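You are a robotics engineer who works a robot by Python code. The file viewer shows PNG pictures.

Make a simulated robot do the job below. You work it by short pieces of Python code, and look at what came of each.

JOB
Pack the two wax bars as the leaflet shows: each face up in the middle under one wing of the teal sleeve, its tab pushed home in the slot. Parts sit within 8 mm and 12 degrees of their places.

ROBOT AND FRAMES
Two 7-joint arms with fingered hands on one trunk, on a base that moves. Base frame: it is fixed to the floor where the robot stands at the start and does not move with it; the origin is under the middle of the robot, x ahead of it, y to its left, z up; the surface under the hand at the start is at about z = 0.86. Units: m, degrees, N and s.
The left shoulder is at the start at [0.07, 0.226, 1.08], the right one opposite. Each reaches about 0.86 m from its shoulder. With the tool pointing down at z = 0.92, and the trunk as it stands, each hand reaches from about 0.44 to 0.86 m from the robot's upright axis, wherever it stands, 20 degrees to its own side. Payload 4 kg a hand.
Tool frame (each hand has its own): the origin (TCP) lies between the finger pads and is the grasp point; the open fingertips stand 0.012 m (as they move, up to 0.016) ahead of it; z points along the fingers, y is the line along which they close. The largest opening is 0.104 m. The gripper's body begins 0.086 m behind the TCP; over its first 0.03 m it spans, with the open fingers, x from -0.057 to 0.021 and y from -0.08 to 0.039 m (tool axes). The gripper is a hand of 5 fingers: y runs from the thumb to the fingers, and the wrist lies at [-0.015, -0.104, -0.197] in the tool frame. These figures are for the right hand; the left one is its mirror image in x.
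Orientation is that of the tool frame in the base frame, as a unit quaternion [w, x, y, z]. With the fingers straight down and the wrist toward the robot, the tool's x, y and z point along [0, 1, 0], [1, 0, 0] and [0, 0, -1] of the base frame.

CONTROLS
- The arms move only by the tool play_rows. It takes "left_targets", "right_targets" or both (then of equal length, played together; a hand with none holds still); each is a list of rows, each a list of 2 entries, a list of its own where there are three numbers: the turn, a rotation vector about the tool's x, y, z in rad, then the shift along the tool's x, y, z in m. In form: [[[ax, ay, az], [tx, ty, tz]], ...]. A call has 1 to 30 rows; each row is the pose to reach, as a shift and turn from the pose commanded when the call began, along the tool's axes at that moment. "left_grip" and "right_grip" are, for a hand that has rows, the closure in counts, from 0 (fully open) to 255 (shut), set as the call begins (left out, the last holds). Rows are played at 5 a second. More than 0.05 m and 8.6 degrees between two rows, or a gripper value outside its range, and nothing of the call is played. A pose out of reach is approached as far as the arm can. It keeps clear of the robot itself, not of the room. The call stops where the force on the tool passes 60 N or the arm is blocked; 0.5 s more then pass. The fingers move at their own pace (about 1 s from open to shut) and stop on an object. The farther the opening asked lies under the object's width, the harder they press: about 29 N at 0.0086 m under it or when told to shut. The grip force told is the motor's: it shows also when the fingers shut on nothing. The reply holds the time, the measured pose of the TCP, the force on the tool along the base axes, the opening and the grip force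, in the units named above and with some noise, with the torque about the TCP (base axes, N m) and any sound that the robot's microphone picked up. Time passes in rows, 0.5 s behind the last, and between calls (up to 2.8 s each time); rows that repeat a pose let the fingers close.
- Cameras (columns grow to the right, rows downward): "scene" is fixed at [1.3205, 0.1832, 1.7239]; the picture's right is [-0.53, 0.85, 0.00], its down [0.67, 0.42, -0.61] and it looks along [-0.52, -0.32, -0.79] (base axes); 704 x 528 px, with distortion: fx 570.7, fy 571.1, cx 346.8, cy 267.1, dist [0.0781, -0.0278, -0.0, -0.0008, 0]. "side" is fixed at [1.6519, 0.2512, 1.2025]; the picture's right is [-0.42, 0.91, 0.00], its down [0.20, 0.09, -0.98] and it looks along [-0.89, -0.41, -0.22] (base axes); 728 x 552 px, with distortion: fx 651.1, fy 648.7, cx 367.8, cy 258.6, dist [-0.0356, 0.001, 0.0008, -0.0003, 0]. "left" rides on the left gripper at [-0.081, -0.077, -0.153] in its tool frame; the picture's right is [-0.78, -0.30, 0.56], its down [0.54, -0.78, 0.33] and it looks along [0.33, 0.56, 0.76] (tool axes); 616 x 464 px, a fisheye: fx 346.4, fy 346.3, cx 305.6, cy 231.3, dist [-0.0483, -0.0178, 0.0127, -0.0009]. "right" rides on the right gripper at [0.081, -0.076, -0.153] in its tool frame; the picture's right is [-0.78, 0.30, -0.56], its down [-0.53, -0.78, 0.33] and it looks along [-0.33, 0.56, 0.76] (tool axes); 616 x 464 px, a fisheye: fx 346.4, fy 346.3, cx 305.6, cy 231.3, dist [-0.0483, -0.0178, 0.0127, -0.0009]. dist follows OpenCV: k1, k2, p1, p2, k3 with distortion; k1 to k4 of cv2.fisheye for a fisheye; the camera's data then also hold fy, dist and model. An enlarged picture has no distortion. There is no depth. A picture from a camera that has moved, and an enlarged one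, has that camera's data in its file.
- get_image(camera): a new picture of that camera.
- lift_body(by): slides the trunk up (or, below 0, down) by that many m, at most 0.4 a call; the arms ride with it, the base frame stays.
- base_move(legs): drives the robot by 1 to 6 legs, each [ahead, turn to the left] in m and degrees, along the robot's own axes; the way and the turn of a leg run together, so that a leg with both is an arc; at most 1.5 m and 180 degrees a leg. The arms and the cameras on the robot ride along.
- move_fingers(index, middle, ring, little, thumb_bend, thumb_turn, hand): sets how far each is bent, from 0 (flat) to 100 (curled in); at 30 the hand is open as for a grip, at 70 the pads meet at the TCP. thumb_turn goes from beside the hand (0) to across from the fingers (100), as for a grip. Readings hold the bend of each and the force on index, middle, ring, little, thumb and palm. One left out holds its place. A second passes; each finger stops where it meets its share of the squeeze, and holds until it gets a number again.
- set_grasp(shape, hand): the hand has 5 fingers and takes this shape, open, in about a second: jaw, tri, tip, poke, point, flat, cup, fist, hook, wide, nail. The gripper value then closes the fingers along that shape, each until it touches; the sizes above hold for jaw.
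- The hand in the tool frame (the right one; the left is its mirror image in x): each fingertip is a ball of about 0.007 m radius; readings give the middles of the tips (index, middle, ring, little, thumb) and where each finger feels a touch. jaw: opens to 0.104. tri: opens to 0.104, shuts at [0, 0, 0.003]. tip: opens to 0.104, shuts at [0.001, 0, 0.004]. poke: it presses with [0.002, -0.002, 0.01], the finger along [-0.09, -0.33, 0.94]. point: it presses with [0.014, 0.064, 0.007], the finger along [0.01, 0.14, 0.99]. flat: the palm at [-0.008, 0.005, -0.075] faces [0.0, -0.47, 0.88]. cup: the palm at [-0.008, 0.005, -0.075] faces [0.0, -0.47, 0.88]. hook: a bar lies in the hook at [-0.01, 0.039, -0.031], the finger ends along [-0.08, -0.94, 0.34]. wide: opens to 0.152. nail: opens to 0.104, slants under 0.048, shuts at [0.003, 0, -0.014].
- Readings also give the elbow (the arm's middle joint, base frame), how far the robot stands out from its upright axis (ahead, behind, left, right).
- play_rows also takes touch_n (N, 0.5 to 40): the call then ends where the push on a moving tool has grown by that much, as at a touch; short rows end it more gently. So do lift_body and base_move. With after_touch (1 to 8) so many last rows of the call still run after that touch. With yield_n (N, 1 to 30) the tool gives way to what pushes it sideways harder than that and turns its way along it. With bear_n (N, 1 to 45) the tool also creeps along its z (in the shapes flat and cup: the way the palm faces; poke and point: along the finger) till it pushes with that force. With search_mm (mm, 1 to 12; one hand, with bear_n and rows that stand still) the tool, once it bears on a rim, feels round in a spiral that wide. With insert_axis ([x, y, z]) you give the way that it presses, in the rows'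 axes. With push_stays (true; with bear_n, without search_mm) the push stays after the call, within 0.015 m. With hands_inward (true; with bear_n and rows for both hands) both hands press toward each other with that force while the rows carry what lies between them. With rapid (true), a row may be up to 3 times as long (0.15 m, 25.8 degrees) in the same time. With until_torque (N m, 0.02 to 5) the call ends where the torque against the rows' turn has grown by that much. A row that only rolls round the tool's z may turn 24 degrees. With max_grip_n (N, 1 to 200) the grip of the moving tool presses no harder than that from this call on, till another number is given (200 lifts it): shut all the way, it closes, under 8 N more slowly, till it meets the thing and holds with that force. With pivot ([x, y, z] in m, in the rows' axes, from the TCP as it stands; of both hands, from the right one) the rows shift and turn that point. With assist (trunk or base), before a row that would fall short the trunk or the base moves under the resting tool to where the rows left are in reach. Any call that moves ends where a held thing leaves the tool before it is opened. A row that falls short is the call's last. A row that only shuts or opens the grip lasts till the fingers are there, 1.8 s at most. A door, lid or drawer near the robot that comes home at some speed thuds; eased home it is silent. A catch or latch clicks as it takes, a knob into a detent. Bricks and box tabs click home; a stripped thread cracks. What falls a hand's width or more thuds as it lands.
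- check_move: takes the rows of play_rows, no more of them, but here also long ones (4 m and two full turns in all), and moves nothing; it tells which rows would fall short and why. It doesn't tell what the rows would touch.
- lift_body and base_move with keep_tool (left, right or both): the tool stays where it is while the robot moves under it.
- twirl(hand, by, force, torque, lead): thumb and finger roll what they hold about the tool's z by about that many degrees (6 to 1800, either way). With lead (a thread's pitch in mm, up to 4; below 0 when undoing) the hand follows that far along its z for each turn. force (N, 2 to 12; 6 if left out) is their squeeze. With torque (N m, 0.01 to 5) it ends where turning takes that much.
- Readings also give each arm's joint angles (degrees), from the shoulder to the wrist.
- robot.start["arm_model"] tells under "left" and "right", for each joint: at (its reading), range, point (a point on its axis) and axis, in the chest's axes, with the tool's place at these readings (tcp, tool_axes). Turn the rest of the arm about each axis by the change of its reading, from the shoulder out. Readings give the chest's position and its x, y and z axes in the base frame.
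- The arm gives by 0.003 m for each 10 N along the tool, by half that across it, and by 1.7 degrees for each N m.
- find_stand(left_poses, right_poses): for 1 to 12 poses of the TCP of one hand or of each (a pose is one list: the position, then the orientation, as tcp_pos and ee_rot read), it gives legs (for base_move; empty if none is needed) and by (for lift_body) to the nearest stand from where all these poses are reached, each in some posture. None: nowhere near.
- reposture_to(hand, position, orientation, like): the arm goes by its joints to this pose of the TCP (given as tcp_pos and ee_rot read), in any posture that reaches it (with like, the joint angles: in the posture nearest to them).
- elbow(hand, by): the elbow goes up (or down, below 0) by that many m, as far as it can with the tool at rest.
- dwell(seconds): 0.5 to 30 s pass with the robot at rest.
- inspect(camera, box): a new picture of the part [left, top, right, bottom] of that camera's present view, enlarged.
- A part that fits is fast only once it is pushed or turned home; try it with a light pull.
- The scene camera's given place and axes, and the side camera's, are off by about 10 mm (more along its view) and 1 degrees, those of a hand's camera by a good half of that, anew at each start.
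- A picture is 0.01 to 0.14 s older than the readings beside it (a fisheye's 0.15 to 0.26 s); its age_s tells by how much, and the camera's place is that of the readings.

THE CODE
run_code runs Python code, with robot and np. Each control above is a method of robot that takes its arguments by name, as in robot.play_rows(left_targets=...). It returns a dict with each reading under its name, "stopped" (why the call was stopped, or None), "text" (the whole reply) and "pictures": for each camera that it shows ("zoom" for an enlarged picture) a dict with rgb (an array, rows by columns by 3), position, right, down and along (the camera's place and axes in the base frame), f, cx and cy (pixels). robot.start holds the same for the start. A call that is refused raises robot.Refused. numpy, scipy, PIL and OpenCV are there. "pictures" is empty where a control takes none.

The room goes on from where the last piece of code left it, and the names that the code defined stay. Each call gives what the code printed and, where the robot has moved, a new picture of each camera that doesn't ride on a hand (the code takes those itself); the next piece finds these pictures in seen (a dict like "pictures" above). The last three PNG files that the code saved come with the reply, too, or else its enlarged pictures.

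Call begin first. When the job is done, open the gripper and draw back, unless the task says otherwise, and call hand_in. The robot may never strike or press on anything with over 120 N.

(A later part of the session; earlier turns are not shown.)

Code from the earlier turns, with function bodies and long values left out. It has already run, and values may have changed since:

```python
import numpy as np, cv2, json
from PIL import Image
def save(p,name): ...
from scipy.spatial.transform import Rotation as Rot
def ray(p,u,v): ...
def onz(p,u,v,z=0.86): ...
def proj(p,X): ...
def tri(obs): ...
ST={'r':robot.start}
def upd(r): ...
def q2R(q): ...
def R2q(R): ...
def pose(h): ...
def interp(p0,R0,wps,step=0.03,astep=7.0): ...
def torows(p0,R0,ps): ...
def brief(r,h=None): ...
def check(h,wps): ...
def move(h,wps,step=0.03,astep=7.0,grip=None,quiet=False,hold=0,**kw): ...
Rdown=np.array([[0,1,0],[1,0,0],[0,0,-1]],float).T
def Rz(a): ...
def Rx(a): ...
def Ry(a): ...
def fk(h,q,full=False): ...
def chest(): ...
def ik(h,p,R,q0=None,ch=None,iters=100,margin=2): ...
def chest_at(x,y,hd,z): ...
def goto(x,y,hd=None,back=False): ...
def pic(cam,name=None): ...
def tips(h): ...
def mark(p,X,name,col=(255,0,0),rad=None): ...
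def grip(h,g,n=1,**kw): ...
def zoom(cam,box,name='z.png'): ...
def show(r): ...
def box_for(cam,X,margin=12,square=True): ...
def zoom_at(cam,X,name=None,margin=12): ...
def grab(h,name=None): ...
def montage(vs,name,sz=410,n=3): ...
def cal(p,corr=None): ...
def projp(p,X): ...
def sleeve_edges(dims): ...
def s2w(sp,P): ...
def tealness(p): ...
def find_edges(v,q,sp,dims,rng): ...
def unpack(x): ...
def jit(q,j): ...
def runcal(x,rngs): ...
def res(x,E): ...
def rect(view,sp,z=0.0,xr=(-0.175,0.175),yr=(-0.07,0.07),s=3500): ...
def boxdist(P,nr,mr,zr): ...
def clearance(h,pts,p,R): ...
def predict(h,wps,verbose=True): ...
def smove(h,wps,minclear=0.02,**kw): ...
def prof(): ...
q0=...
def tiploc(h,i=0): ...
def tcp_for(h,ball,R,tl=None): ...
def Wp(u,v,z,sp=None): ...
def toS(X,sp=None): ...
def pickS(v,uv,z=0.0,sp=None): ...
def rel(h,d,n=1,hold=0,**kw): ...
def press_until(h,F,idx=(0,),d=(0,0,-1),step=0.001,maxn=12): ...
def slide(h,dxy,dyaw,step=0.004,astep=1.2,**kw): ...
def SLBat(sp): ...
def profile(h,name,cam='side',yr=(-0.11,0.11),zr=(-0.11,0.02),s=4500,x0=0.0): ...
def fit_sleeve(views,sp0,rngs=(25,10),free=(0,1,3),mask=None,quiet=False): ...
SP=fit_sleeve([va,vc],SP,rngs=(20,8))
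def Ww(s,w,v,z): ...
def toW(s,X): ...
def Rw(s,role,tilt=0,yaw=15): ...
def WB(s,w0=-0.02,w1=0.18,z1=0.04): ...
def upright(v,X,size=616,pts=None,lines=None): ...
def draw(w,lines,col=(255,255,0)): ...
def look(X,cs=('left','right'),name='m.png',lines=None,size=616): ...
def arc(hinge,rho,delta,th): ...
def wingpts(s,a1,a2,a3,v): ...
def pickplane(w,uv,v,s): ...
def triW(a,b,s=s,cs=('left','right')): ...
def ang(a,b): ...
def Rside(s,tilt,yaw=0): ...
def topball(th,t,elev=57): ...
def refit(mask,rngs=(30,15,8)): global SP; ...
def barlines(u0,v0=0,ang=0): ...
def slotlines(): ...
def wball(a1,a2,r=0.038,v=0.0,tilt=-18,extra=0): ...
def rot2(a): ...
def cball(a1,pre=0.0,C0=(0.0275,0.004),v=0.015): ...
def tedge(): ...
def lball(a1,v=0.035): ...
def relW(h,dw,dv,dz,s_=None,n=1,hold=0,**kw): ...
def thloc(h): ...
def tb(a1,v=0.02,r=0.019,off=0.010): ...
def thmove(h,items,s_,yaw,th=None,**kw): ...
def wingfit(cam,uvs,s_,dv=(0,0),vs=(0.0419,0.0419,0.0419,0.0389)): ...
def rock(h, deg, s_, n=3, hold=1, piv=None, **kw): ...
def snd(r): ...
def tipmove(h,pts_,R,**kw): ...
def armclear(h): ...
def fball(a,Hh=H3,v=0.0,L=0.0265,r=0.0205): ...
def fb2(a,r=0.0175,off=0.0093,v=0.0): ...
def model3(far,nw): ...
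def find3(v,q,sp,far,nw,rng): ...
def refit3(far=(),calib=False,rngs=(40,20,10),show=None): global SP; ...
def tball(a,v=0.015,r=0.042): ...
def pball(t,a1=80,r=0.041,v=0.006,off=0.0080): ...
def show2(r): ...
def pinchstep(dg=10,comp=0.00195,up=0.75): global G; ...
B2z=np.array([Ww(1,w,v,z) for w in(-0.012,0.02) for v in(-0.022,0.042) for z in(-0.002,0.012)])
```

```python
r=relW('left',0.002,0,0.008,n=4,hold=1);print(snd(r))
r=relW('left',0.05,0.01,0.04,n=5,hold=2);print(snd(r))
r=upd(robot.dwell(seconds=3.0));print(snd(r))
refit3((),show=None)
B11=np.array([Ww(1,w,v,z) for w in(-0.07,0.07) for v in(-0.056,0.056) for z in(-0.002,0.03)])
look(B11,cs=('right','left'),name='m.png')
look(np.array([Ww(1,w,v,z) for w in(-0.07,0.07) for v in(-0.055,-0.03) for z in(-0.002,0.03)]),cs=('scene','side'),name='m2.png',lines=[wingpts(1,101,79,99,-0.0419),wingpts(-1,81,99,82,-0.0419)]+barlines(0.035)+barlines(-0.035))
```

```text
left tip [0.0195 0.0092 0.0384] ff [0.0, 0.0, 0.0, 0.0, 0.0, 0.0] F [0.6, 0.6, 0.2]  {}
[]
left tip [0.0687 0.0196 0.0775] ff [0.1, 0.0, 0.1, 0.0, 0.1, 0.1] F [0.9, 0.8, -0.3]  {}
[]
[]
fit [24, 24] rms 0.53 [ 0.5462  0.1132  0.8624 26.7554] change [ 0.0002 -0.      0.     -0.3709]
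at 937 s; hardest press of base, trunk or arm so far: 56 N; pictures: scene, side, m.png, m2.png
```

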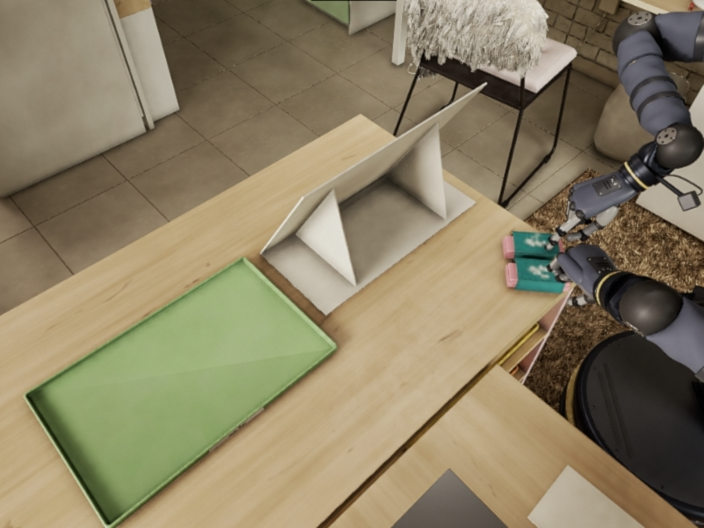

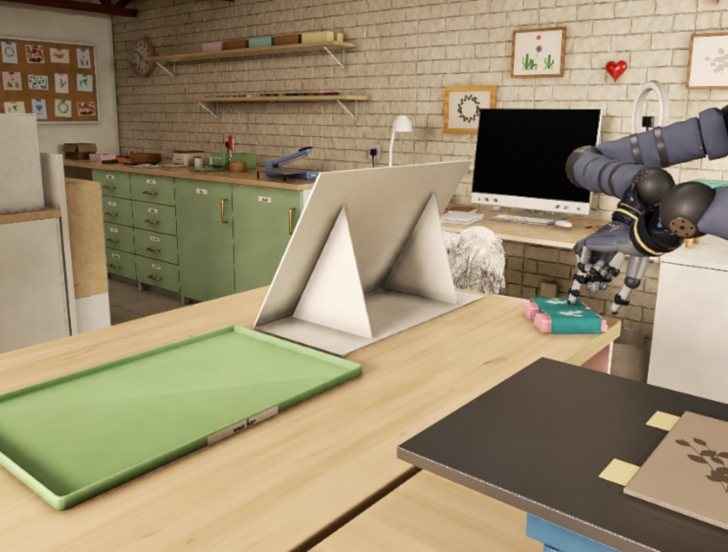

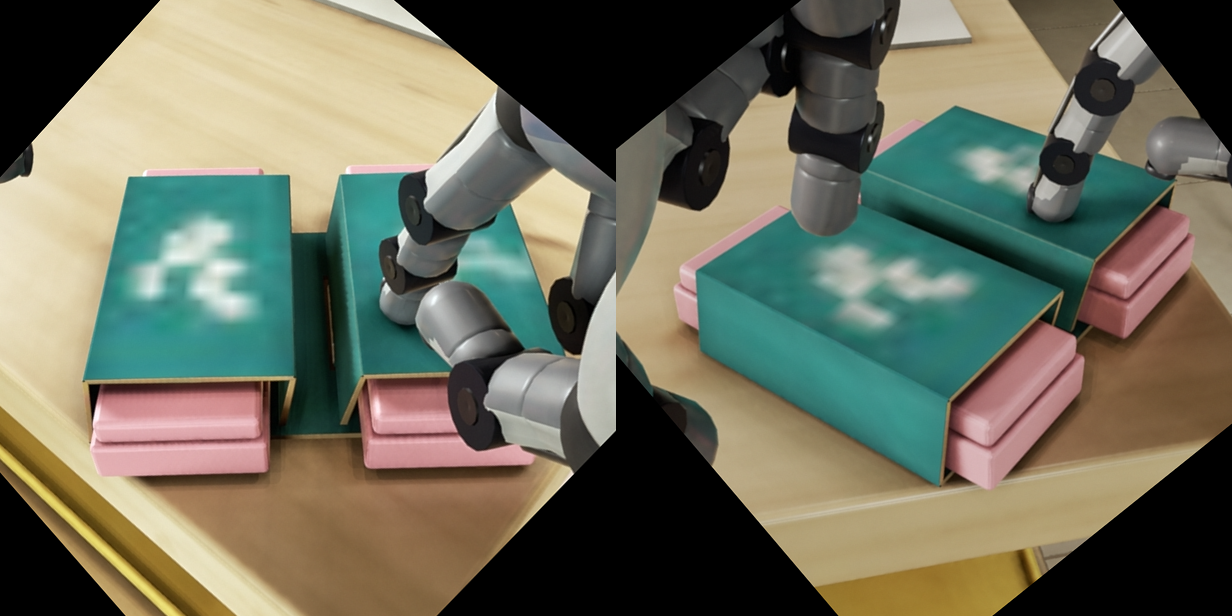

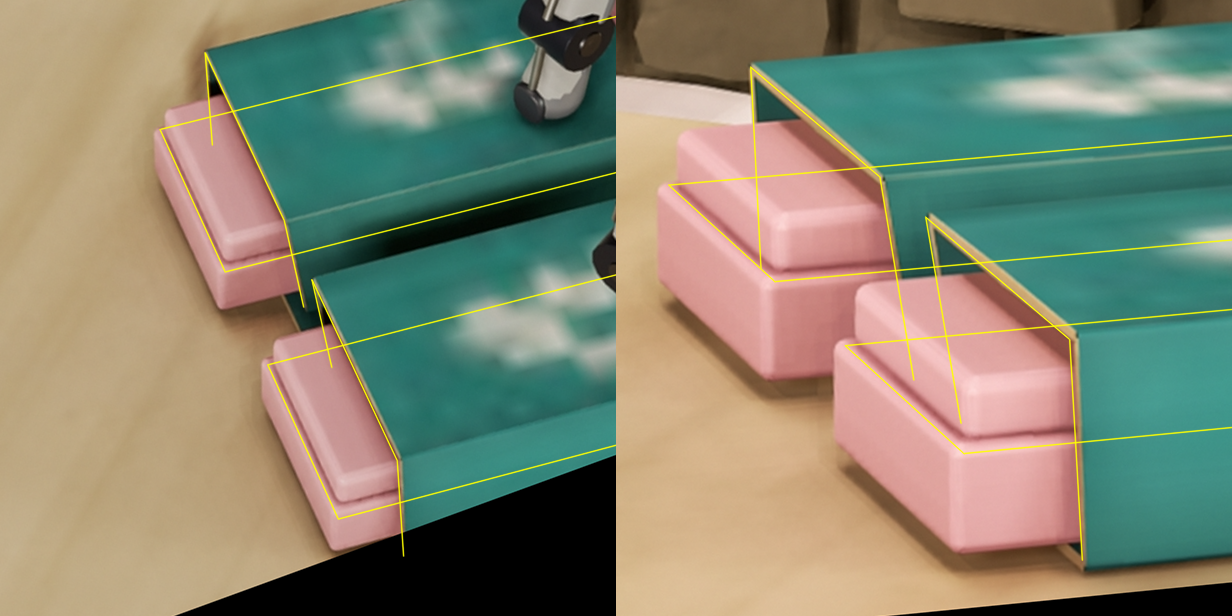

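```python
relW('left',0.05,0.0,0.01,n=3)
r=upd(robot.set_grasp(shape='point',hand='left'));TLl=tiploc('left');print(TLl)
RD=Rw(1,'push',-22,yaw=22)
tipmove('left',[(0.06,0.015,0.06),(0.040,0.014,0.048),(0.040,0.014,0.036)],RD,tl=TLl,step=0.008,astep=3,hold=1)
r=press_until('left',4.5,maxn=14)
look(B2z,cs=('right','left'),name='m2.png')
for i in range(5):
    r=relW('left',0.001,0,-0.0002,n=1,hold=3)
    if snd(r) or np.hypot(*r['left_contact_force'][:2])>3.2: break
print(ST['r']['right_contact_force'])
look(B2z,cs=('right','left'),name='m.png')
```

```text
left tip [0.1196 0.0223 0.0878] ff [0.0, 0.1, 0.0, 0.0, 0.0, 0.0] F [-0.3, -0.5, 0.7]  {}
[-0.0136  0.064  -0.0007]
left tip [0.04   0.0137 0.0342] F [-1.1, -0.3, -0.1] ff [0.1, 0.1, 0.1, 0.1, 0.1, 0.0]  []
press 10 [0.6245, 0.1769, 0.8671] [4.8, 0.0, 0.1, 0.0, 0.0, 0.0] [-1.3, -0.4, 4.6] None
left tip [0.039  0.0136 0.0294] ff [5.6, 0.0, 0.1, 0.1, 0.1, 0.1] F [-1.3, -0.5, 6.5]  {}
left tip [0.0403 0.0142 0.0296] ff [5.3, 0.1, 0.0, 0.0, 0.0, 0.0] F [-2.1, -1.6, 4.7]  {}
left tip [0.0398 0.0137 0.0303] ff [6.4, 0.1, 0.0, 0.1, 0.1, 0.0] F [-1.9, -0.7, 6.5]  {}
left tip [0.0403 0.0142 0.029 ] ff [5.3, 0.0, 0.0, 0.1, 0.1, 0.1] F [-2.2, -1.6, 5.8]  {}
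left tip [0.0426 0.0142 0.0292] ff [5.9, 0.0, 0.0, 0.0, 0.1, 0.0] F [-2.7, -2.0, 5.0]  {}
[1.6, -0.7, 6.3]
at 954 s; hardest press of base, trunk or arm so far: 56 N; pictures: scene, side, m2.png, m.png
```

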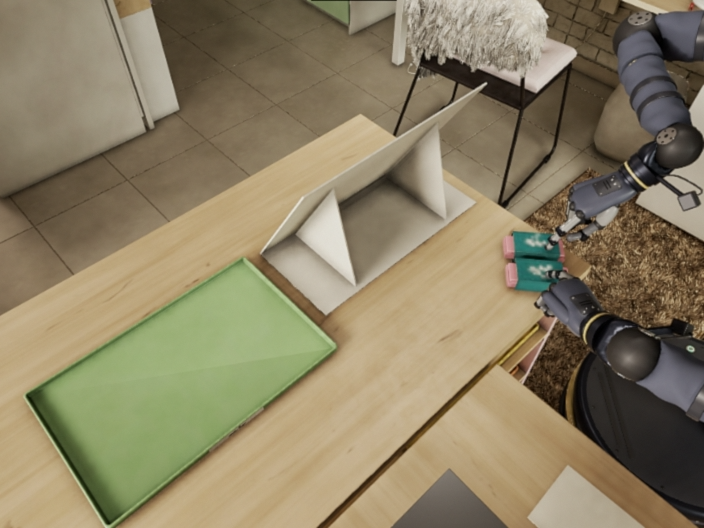

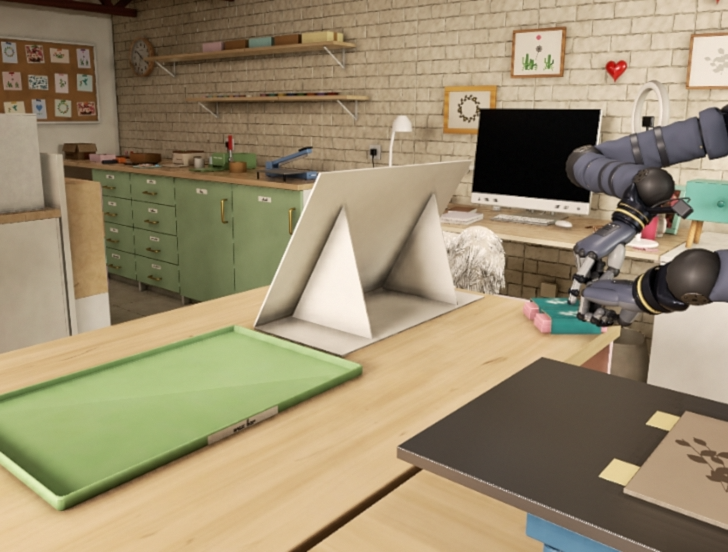

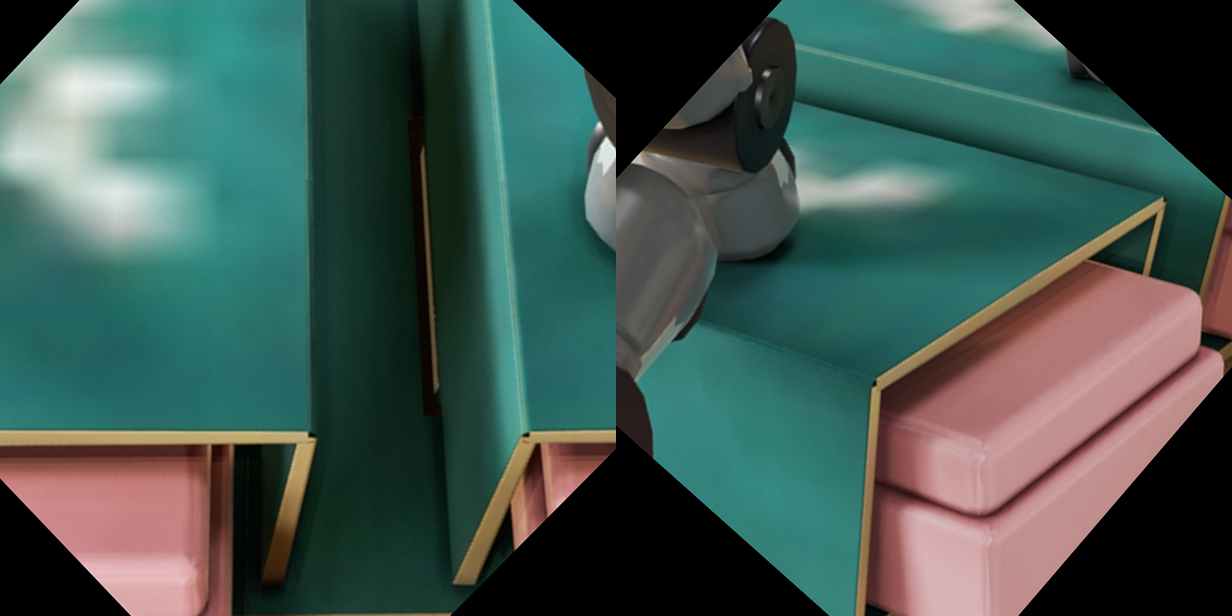

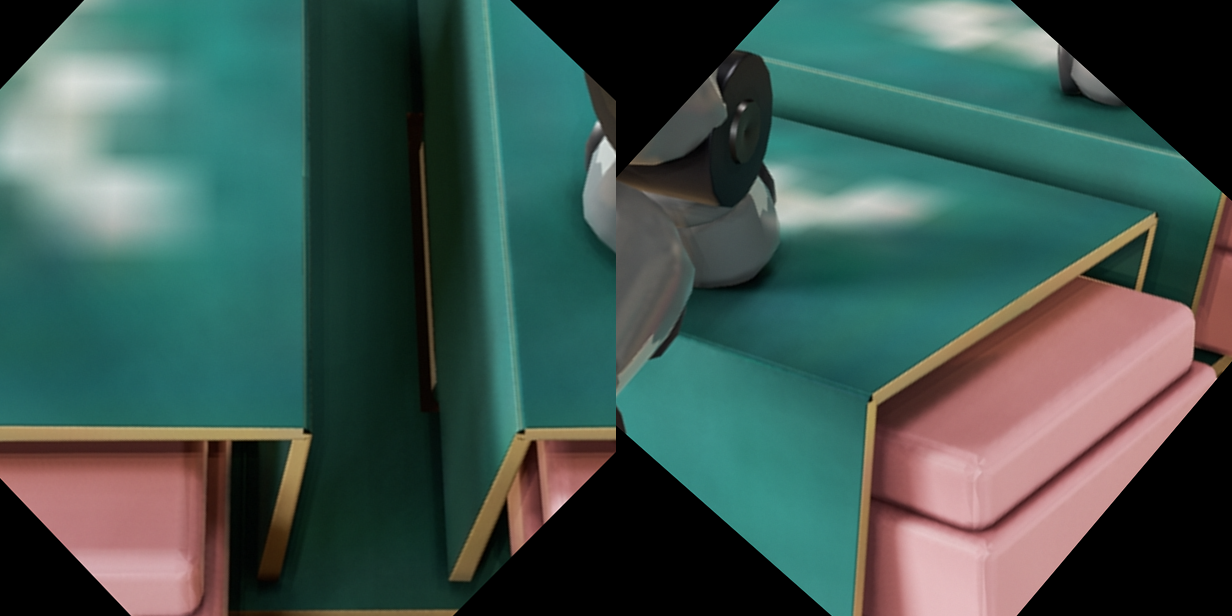

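```python
r=relW('left',-0.003,0,0.002,n=3,hold=1)
r=relW('left',0,0,0.010,n=4,hold=1)
r=relW('right',0,0,0.006,n=4); r=relW('right',0,0,0.03,n=3)
tipmove('left',[(0.07,0.04,0.10)],RD,step=0.02)
tipmove('left',[(0.13,0.13,0.16)],Rw(1,'push',-12,yaw=65),step=0.02,astep=5);armclear('left')
refit3((),show='m.png')
SPF=np.array([0.70,0.0,SP[2],0.0])
def Rhead(hd,tilt): return Rz(hd)@Rdown@Rot.from_euler('x',tilt,degrees=True).as_matrix()
TLr=tiploc('right')
q0=np.array([0.035,-0.022,0.032])
for h0,h1 in((-30,-57),(-40,-55),(-25,-45)):
    Ra,Rb=Rhead(h0,-8),Rhead(h1,-8)
    print(h0,h1,end=' ');predict('right',[(s2w(SP,q0)[0]+[0,0,0.03]-Ra@TLr,Ra),(s2w(SP,q0)[0]-Ra@TLr,Ra),(s2w(SPF,q0)[0]-Rb@TLr,Rb)])
```

```text
left tip [0.0415 0.0134 0.0288] ff [4.5, 0.0, 0.0, 0.1, 0.1, 0.0] F [-1.4, -1.2, 4.8]  {}
left tip [0.0428 0.0156 0.0353] ff [0.0, 0.1, 0.0, 0.0, 0.1, 0.0] F [-0.3, -1.2, -0.1]  {}
right tip [-0.0273  0.0208  0.0309] ff [2.4, 0.1, 0.0, 0.0, 0.0, 0.0] F [1.7, -1.3, 1.9]  {}
right tip [-0.028   0.022   0.0608] ff [0.1, 0.0, 0.1, 0.2, 0.1, 0.1] F [-0.2, 0.5, 0.8]  {}
left tip [0.0707 0.0402 0.1008] F [-0.3, 0.2, 0.5] ff [0.0, 0.1, 0.0, 0.1, 0.1, 0.0]  []
left pred elbow [0.76  0.678 0.991] q [ 19.  49.  -6. 144.  60. -87.  22.] err 0.0515 {'press': 0.206, 'bed': 0.268, 'stand': 0.357, 'rib': 0.331}
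Traceback (most recent call last):
  File "code180", line 5, in <module>
    tipmove('left',[(0.13,0.13,0.16)],Rw(1,'push',-12,yaw=65),step=0.02,astep=5);armclear('left')
    ~~~~~~~^^^^^^^^^^^^^^^^^^^^^^^^^^^^^^^^^^^^^^^^^^^^^^^^^^^^^^^^^^^^^^^^^^^^^
  File "code129", line 5, in tipmove
    def tipmove(h,pts_,R,**kw): return _tipmove(h,pts_,R,s=s,**kw)
                                       ~~~~~~~~^^^^^^^^^^^^^^^^^^^
  File "code85", line 10, in tipmove
    r=smove(h,[(tcp_for(h,Ww(s,*p_),R,tl),R) for p_ in pts_],quiet=True,**kw)
  File "code57", line 6, in smove
    predict(h,wps); raise RuntimeError('unsafe or out of reach')
                    ^^^^^^^^^^^^^^^^^^^^^^^^^^^^^^^^^^^^^^^^^^^^
RuntimeError: unsafe or out of reach
at 960 s; hardest press of base, trunk or arm so far: 56 N; pictures: scene, side
```

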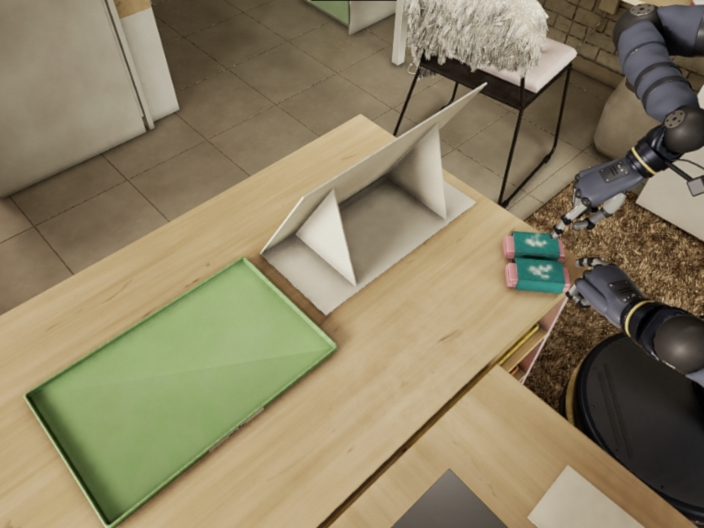

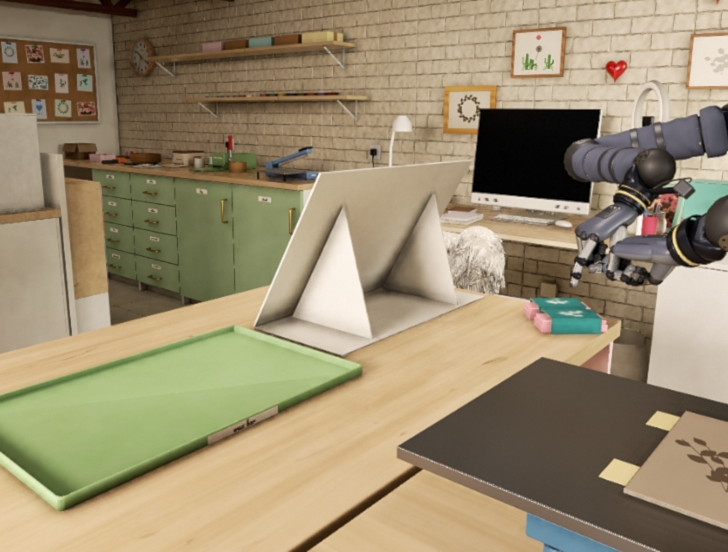

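```python
tipmove('left',[(0.20,0.09,0.15)],Rw(1,'push',-15,yaw=40),step=0.02,astep=5);armclear('left')
refit3((),show='m.png')
SPF=np.array([0.70,0.0,SP[2],0.0])
def Rhead(hd,tilt): return Rz(hd)@Rdown@Rot.from_euler('x',tilt,degrees=True).as_matrix()
TLr=tiploc('right')
q0=np.array([0.035,-0.022,0.032])
for h0,h1 in((-30,-57),(-40,-55),(-25,-45)):
    Ra,Rb=Rhead(h0,-8),Rhead(h1,-8)
    print(h0,h1,end=' ');predict('right',[(s2w(SP,q0)[0]+[0,0,0.03]-Ra@TLr,Ra),(s2w(SP,q0)[0]-Ra@TLr,Ra),(s2w(SPF,q0)[0]-Rb@TLr,Rb)])
```

```text
left tip [0.1994 0.0899 0.1507] F [1.2, -0.3, 0.7] ff [0.0, 0.1, 0.0, 0.0, 0.1, 0.1]  []
left elbow [0.7927, 0.7753, 1.1831] q [ 60.5  89.5 -68.3 123.6 111.6 -36.1 -33.8] {'press': 0.188, 'bed': 0.277, 'stand': 0.474, 'rib': 0.457}
fit [26, 27] rms 0.40 [ 0.5461  0.1136  0.8624 26.4649] change [-0.0001  0.0003  0.     -0.2905] 
-30 -57 right pred elbow [0.298 0.143 1.098] q [ 73.  -2. -86.  58.  32. -64.  69.] err 0.0000 {'press': 0.41, 'bed': 0.277, 'stand': 0.133, 'rib': 0.101}
-40 -55 right pred elbow [0.293 0.138 1.1  ] q [ 74.  -1. -87.  59.  33. -62.  68.] err 0.0000 {'press': 0.415, 'bed': 0.283, 'stand': 0.13, 'rib': 0.098}
-25 -45 right pred elbow [0.272 0.124 1.101] q [ 74.   4. -87.  61.  39. -54.  57.] err 0.0000 {'press': 0.443, 'bed': 0.312, 'stand': 0.112, 'rib': 0.081}
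at 962 s; hardest press of base, trunk or arm so far: 56 N; pictures: scene, side, m.png
```

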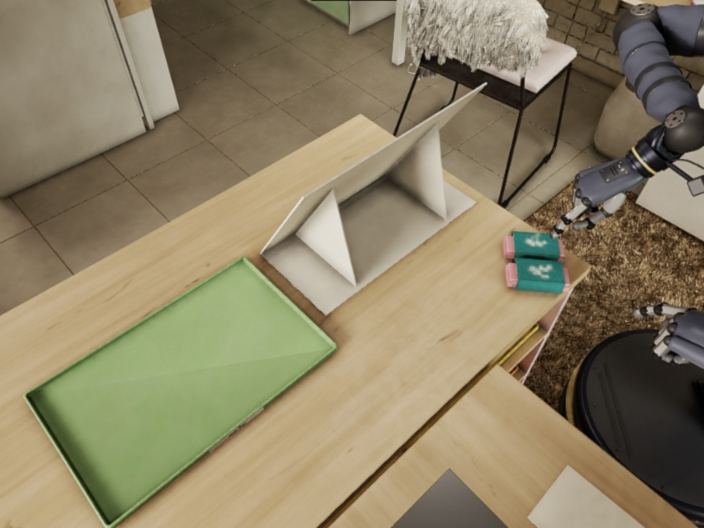

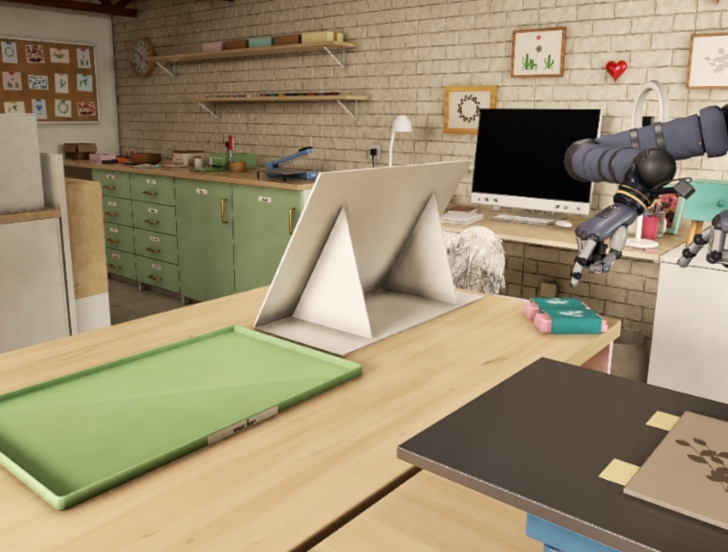

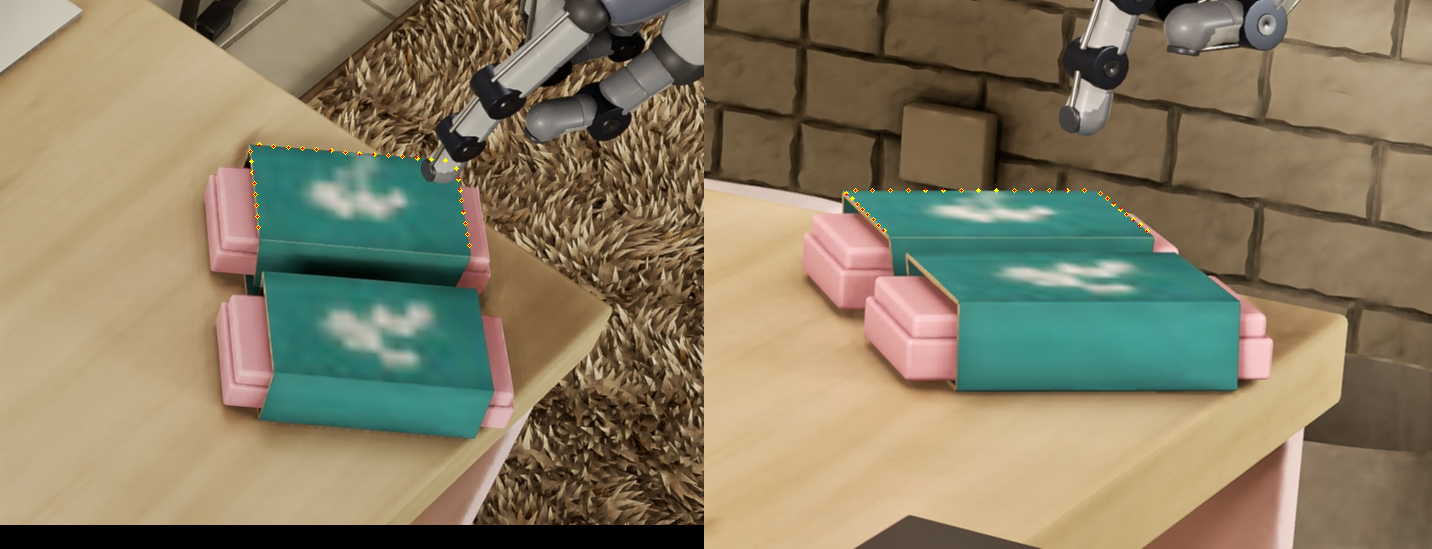

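```python
Ra=Rhead(-31,-12)
tipmove('right',[(0.030,-0.018,0.06),(0.032,-0.020,0.036)],Ra,step=0.012,astep=4,hold=1);armclear('right')
r=press_until('right',3.8,maxn=14)
def slide_tip(h,dxy,dyaw,n=8):
    p,R=pose(h);tl=tiploc(h)
    rows=[[(R.T@np.array([0,0,np.radians(dyaw)])*(i+1)/n).tolist(),(R.T@np.array([dxy[0],dxy[1],0])*(i+1)/n).tolist()] for i in range(n)]
    r=upd(robot.play_rows(**{h+'_targets':rows},pivot=list(map(float,tl))))
    f=r[h+'_finger forces'][0];print('tip',tips(h)[0].round(4),'ff',f,'F',r[h+'_contact_force'],r['stopped'] or '',snd(r))
    if f<3.0: rel(h,(0,0,-0.0012))
    elif f>5.5: rel(h,(0,0,0.0012))
    return r
D=(s2w(SPF,[0.032,-0.020,0])[0]-s2w(SP,[0.032,-0.020,0])[0])[:2];print(D)
SP0=SP.copy()
for k in range(2): r=slide_tip('right',D/7,-26/7)
SP=SP0+(SPF-SP0)*2/7*0.93
refit3((),rngs=(50,30,15,10),show='m.png')
```

```text
right tip [ 0.0317 -0.0209  0.0364] F [-0.7, 0.4, -0.2] ff [0.1, 0.0, 0.1, 0.0, 0.1, 0.0]  []
right elbow [0.101, 0.0888, 1.0825] q [ 68.3  33.3 -93.  114.6  21.7 -59.6  69.4] {'press': 0.565, 'bed': 0.489, 'stand': 0.178, 'rib': 0.158}
press 10 [0.5242, 0.13, 0.8769] [5.2, 0.1, 0.0, 0.0, 0.1, 0.0] [-1.0, 0.3, 5.9] None
[ 0.1484 -0.1299]
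tip [0.6064 0.0935 0.8911] ff 6.5 F [-2.1, 1.4, 6.4]  []
tip [0.628  0.0751 0.8905] ff 5.4 F [-0.9, 2.6, 5.2]  []
fit [14, 15] rms 0.45 [ 0.5863  0.089   0.8624 15.8566] change [-0.0007  0.0056  0.     -3.5762]
at 975 s; hardest press of base, trunk or arm so far: 56 N; pictures: scene, side, m.png
```

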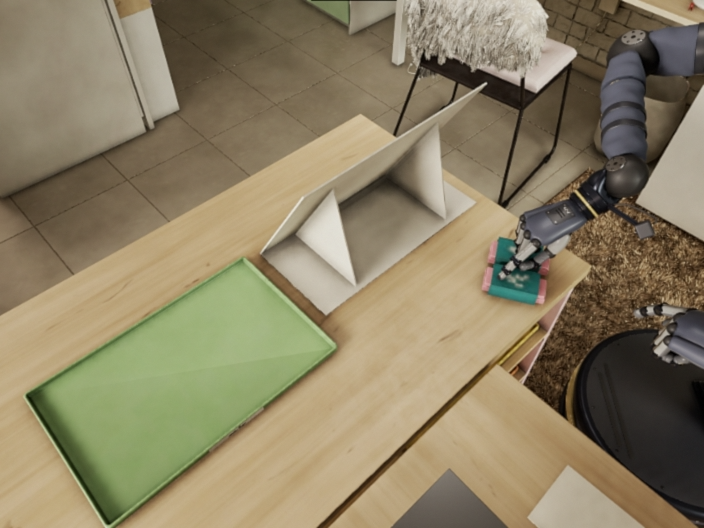

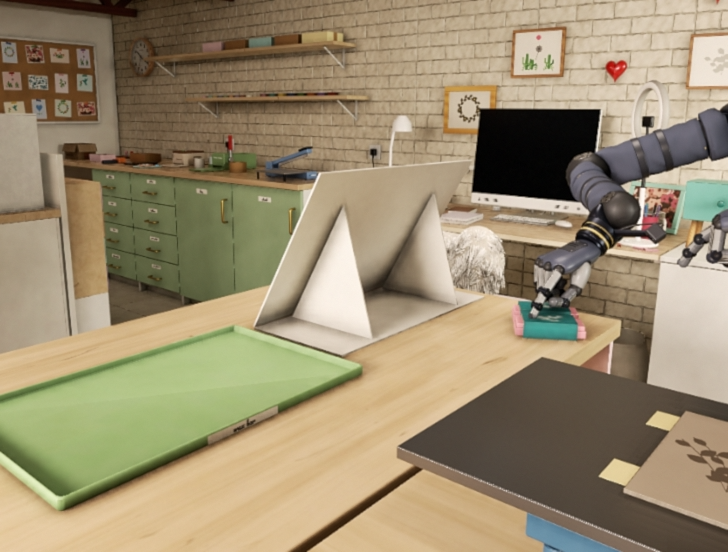

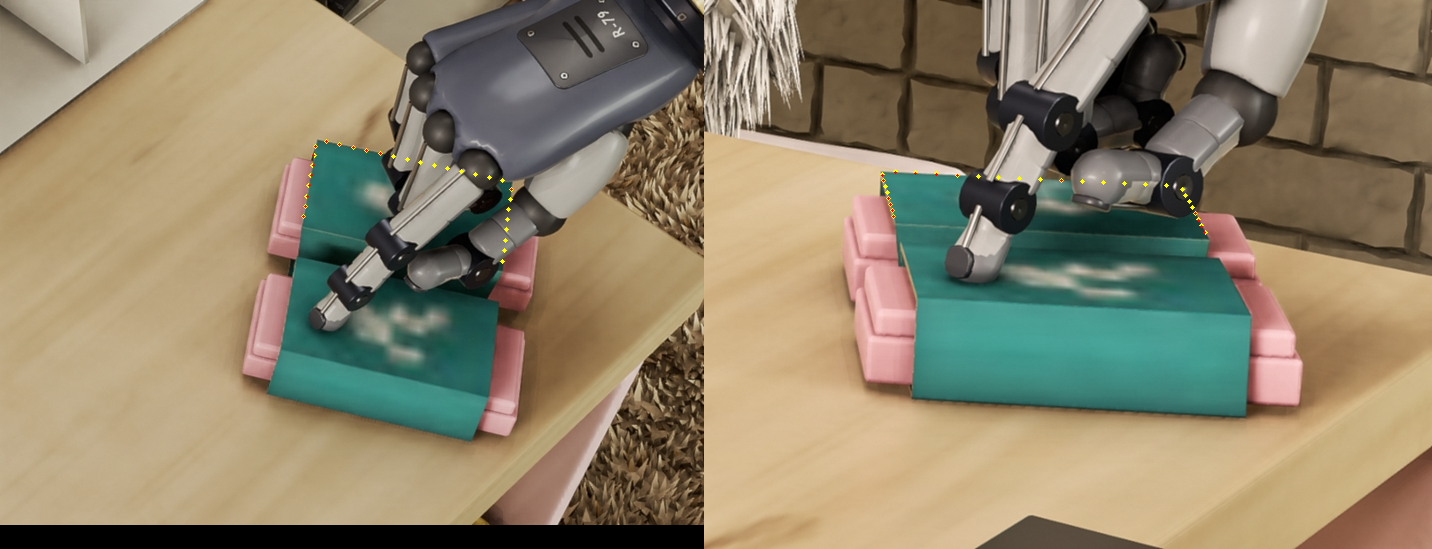

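```python
def leg(nleft):
    global SP
    t=toS(tips('right')[0]);t=np.ravel(t)
    D=(s2w(SPF,[t[0],t[1],0])[0]-s2w(SP,[t[0],t[1],0])[0])[:2]/nleft;dy=(SPF[3]-SP[3])/nleft
    r=slide_tip('right',D,dy*0.8)
    SP=SP+np.array([*( (SPF-SP)[:2]/nleft*0.95),0,dy])
    refit3((),rngs=(40,25,15,10),show='m.png');print('finger on top at',np.ravel(toS(tips('right')[0])).round(4))
    return np.ravel(toS(tips('right')[0]))
for nl in(5,4,3):
    t=leg(nl)
    if t[1]<-0.032 or t[0]>0.047: break
armclear('right')
```

```text
tip [0.6488 0.0551 0.893 ] ff 5.4 F [-2.3, 1.5, 5.9]  []
fit [15, 19] rms 0.44 [ 0.6064  0.0738  0.8624 12.0221] change [-0.0015  0.0017  0.     -0.6631] 
finger on top at [ 0.0376 -0.0271  0.0306]
tip [0.6709 0.0353 0.8912] ff 6.3 F [-1.1, 0.2, 5.9]  []
fit [14, 21] rms 0.35 [0.6275 0.058  0.8624 9.2416] change [-0.0011  0.0017  0.      0.225 ] 
finger on top at [ 0.0383 -0.0283  0.0294]
tip [0.6943 0.0118 0.8914] ff 5.3 F [-1.3, 0.5, 6.2]  []
fit [13, 13] rms 0.22 [0.6503 0.0399 0.8624 5.6771] change [-0.0001  0.0002  0.     -0.4839] 
finger on top at [ 0.041  -0.0322  0.029 ]
right elbow [0.2206, 0.1103, 1.0802] q [ 69.6  12.4 -88.8  80.2  24.  -59.2  70.7] {'press': 0.459, 'bed': 0.359, 'stand': 0.139, 'rib': 0.105}
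at 982 s; hardest press of base, trunk or arm so far: 56 N; pictures: scene, side, m.png
```

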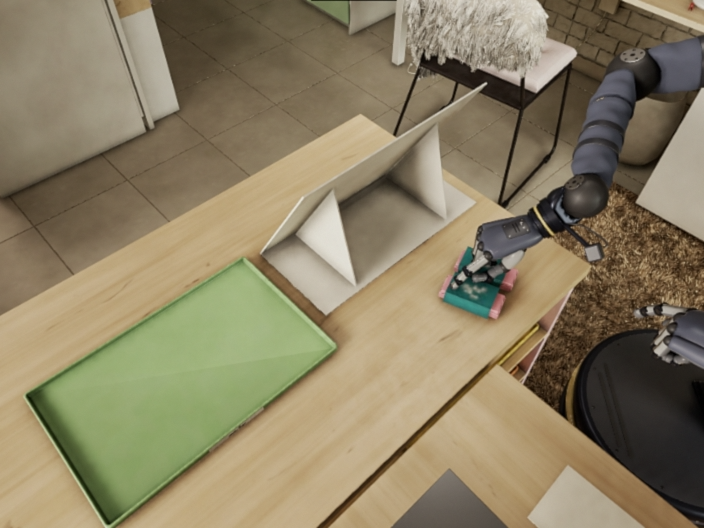

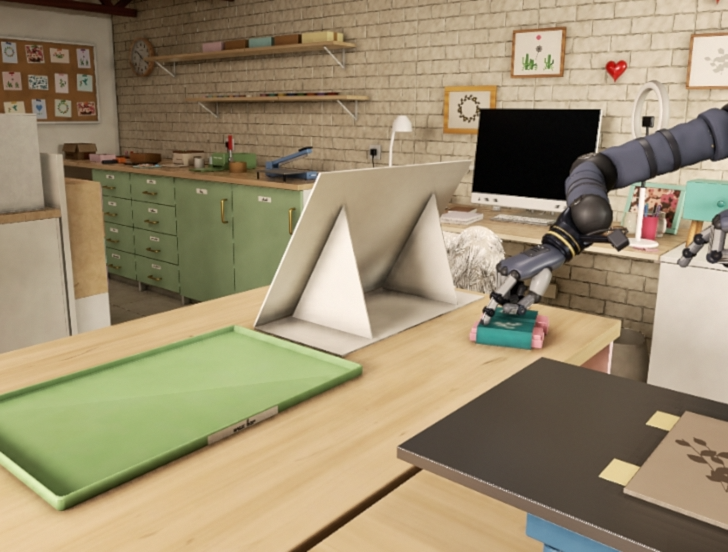

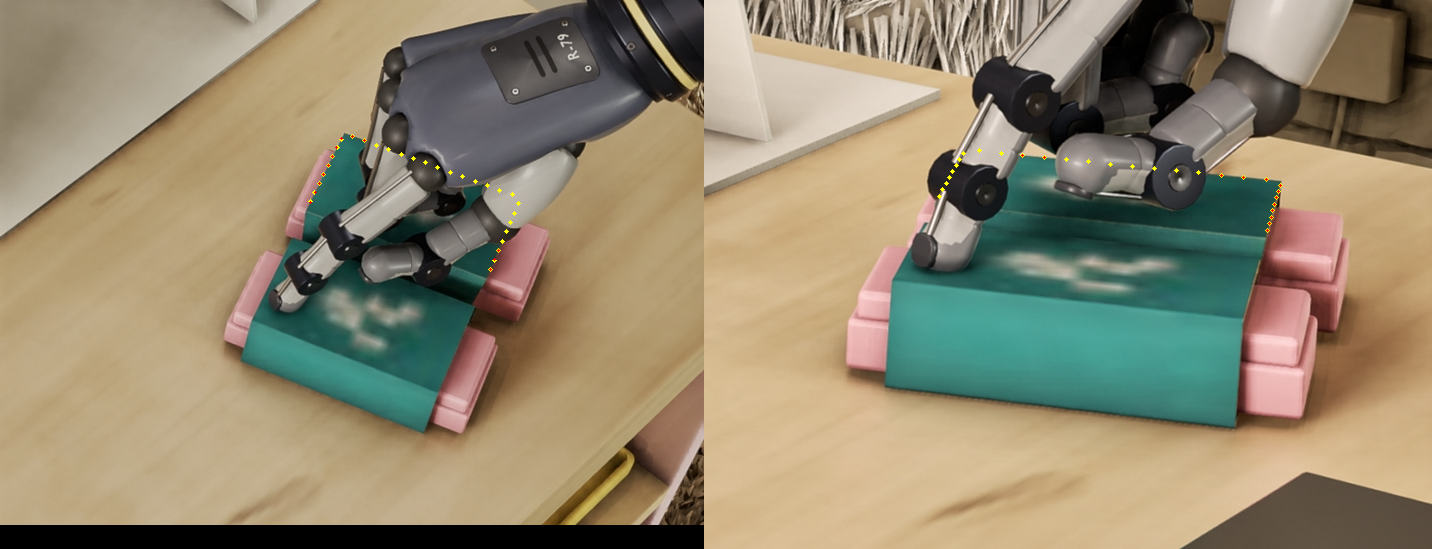

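```python
rel('right',(0,0,0.008),n=6); rel('right',(-0.06,0.06,0.07),n=5,hold=1)
refit3((),show=None)
Bx=s2w(SP,np.array([[u,v,z] for u in(-0.068,0.068) for v in(-0.07,0.07) for z in(0,0.027)]))
look(Bx,cs=('scene','side'),name='m.png',lines=barlines(0.035)+barlines(-0.035)+[wingpts(1,100,80,99,0.0419),wingpts(1,100,80,99,-0.0419)])
look(Bx,cs=('right','left'),name='m2.png',lines=barlines(0.035)+barlines(-0.035))
```

```text
fit [30, 29] rms 0.42 [0.6517 0.039  0.8624 5.4517] change [ 0.0014 -0.0009  0.     -0.2254]
at 985 s; hardest press of base, trunk or arm so far: 56 N; pictures: scene, side, m.png, m2.png
```

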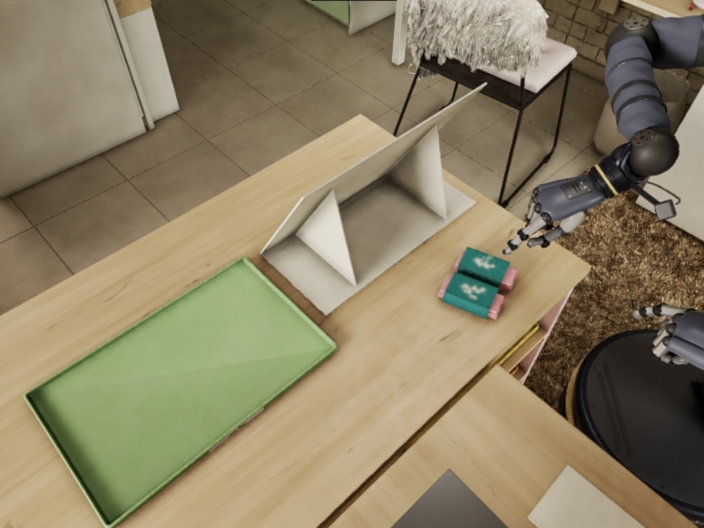

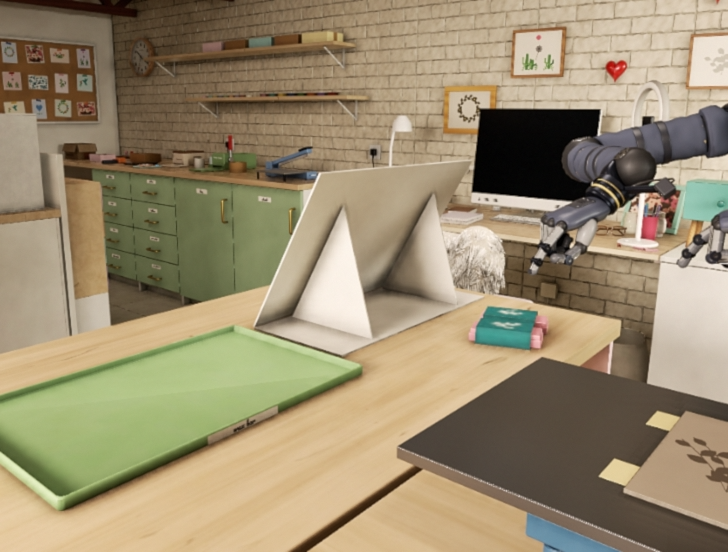

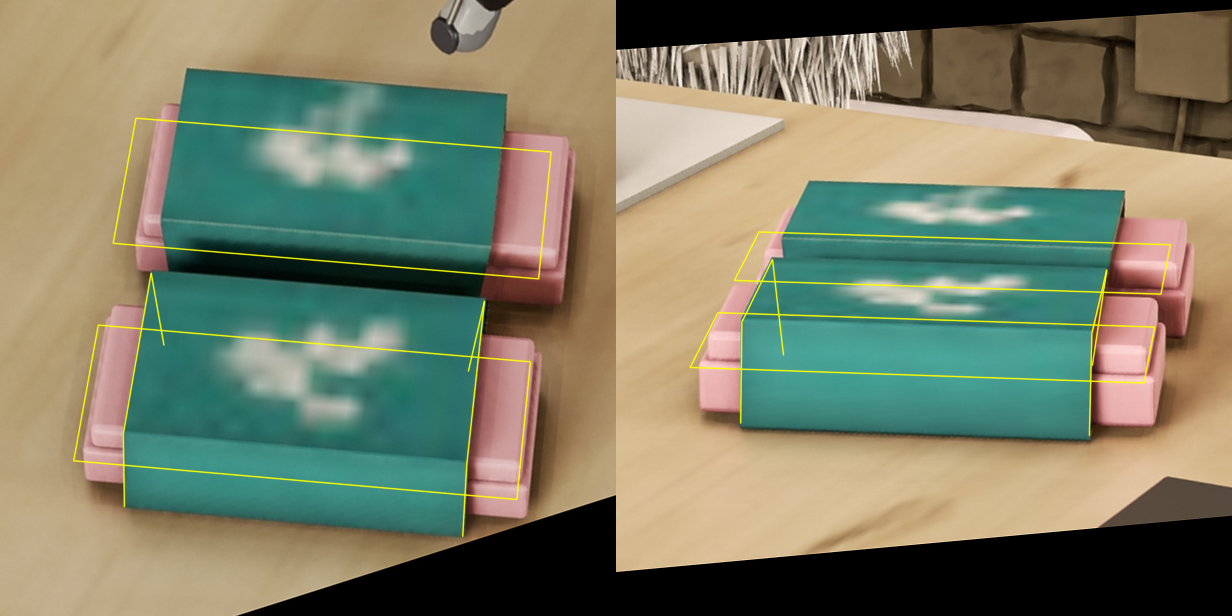

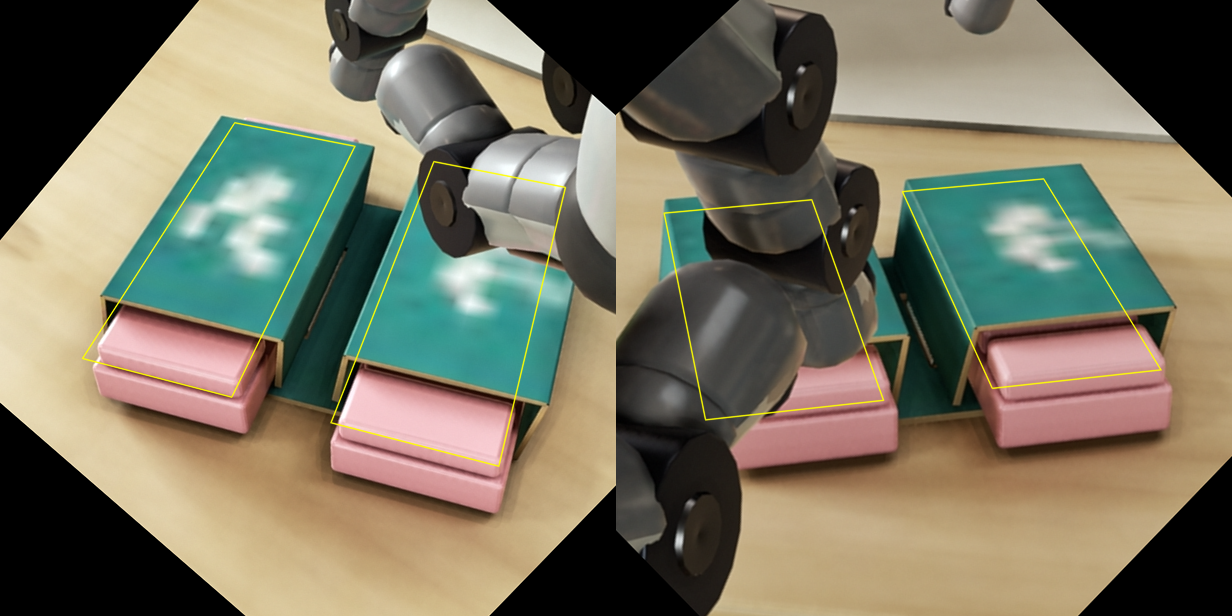

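```python
st=robot.start['pictures']['scene']
im=np.array(st['rgb']).copy()
cur=seen['scene']['rgb']
a=np.hstack([im[230:400,350:560],np.array(cur)[230:400,350:560]])
Image.fromarray(a).resize((1260,510),Image.LANCZOS).save('m2.png')
Ra=Rhead(-52,-14)
tipmove('right',[(0.030,-0.012,0.06),(0.030,-0.012,0.036)],Ra,step=0.012,astep=4,hold=1);armclear('right')
r=press_until('right',3.5,maxn=14)
for nl in(2,1):
    t=leg(nl)
    if t[1]<-0.032 or t[0]>0.047: break
armclear('right')
```

```text
right tip [ 0.0303 -0.011   0.0367] F [-0.2, 0.1, -0.4] ff [0.1, 0.0, 0.0, 0.1, 0.0, 0.1]  []
right elbow [0.2269, 0.1123, 1.073] q [ 69.   11.3 -89.1  85.7  20.2 -69.3  79. ] {'press': 0.44, 'bed': 0.357, 'stand': 0.166, 'rib': 0.133}
press 9 [0.6335, 0.0702, 0.8764] [4.1, 0.1, 0.0, 0.0, 0.0, 0.1] [-0.5, 0.2, 2.8] None
tip [0.7076 0.0098 0.8926] ff 4.3 F [-0.5, 1.6, 4.7]  []
fit [14, 14] rms 0.37 [0.674  0.021  0.8624 2.326 ] change [-0.0006  0.0006  0.     -0.3999] 
finger on top at [ 0.0331 -0.0126  0.0302]
tip [ 0.7298 -0.0127  0.892 ] ff 4.5 F [-2.8, 0.3, 4.9]  []
fit [14, 19] rms 1.16 [0.6965 0.0029 0.8624 0.5394] change [-0.0022  0.0019  0.      0.5394] 
finger on top at [ 0.0332 -0.0159  0.0296]
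right elbow [0.2756, 0.1375, 1.0756] q [ 69.7   1.2 -87.9  64.7  20.8 -62.1  77. ] {'press': 0.411, 'bed': 0.292, 'stand': 0.145, 'rib': 0.11}
at 996 s; hardest press of base, trunk or arm so far: 56 N; pictures: scene, side, m2.png, m.png
```

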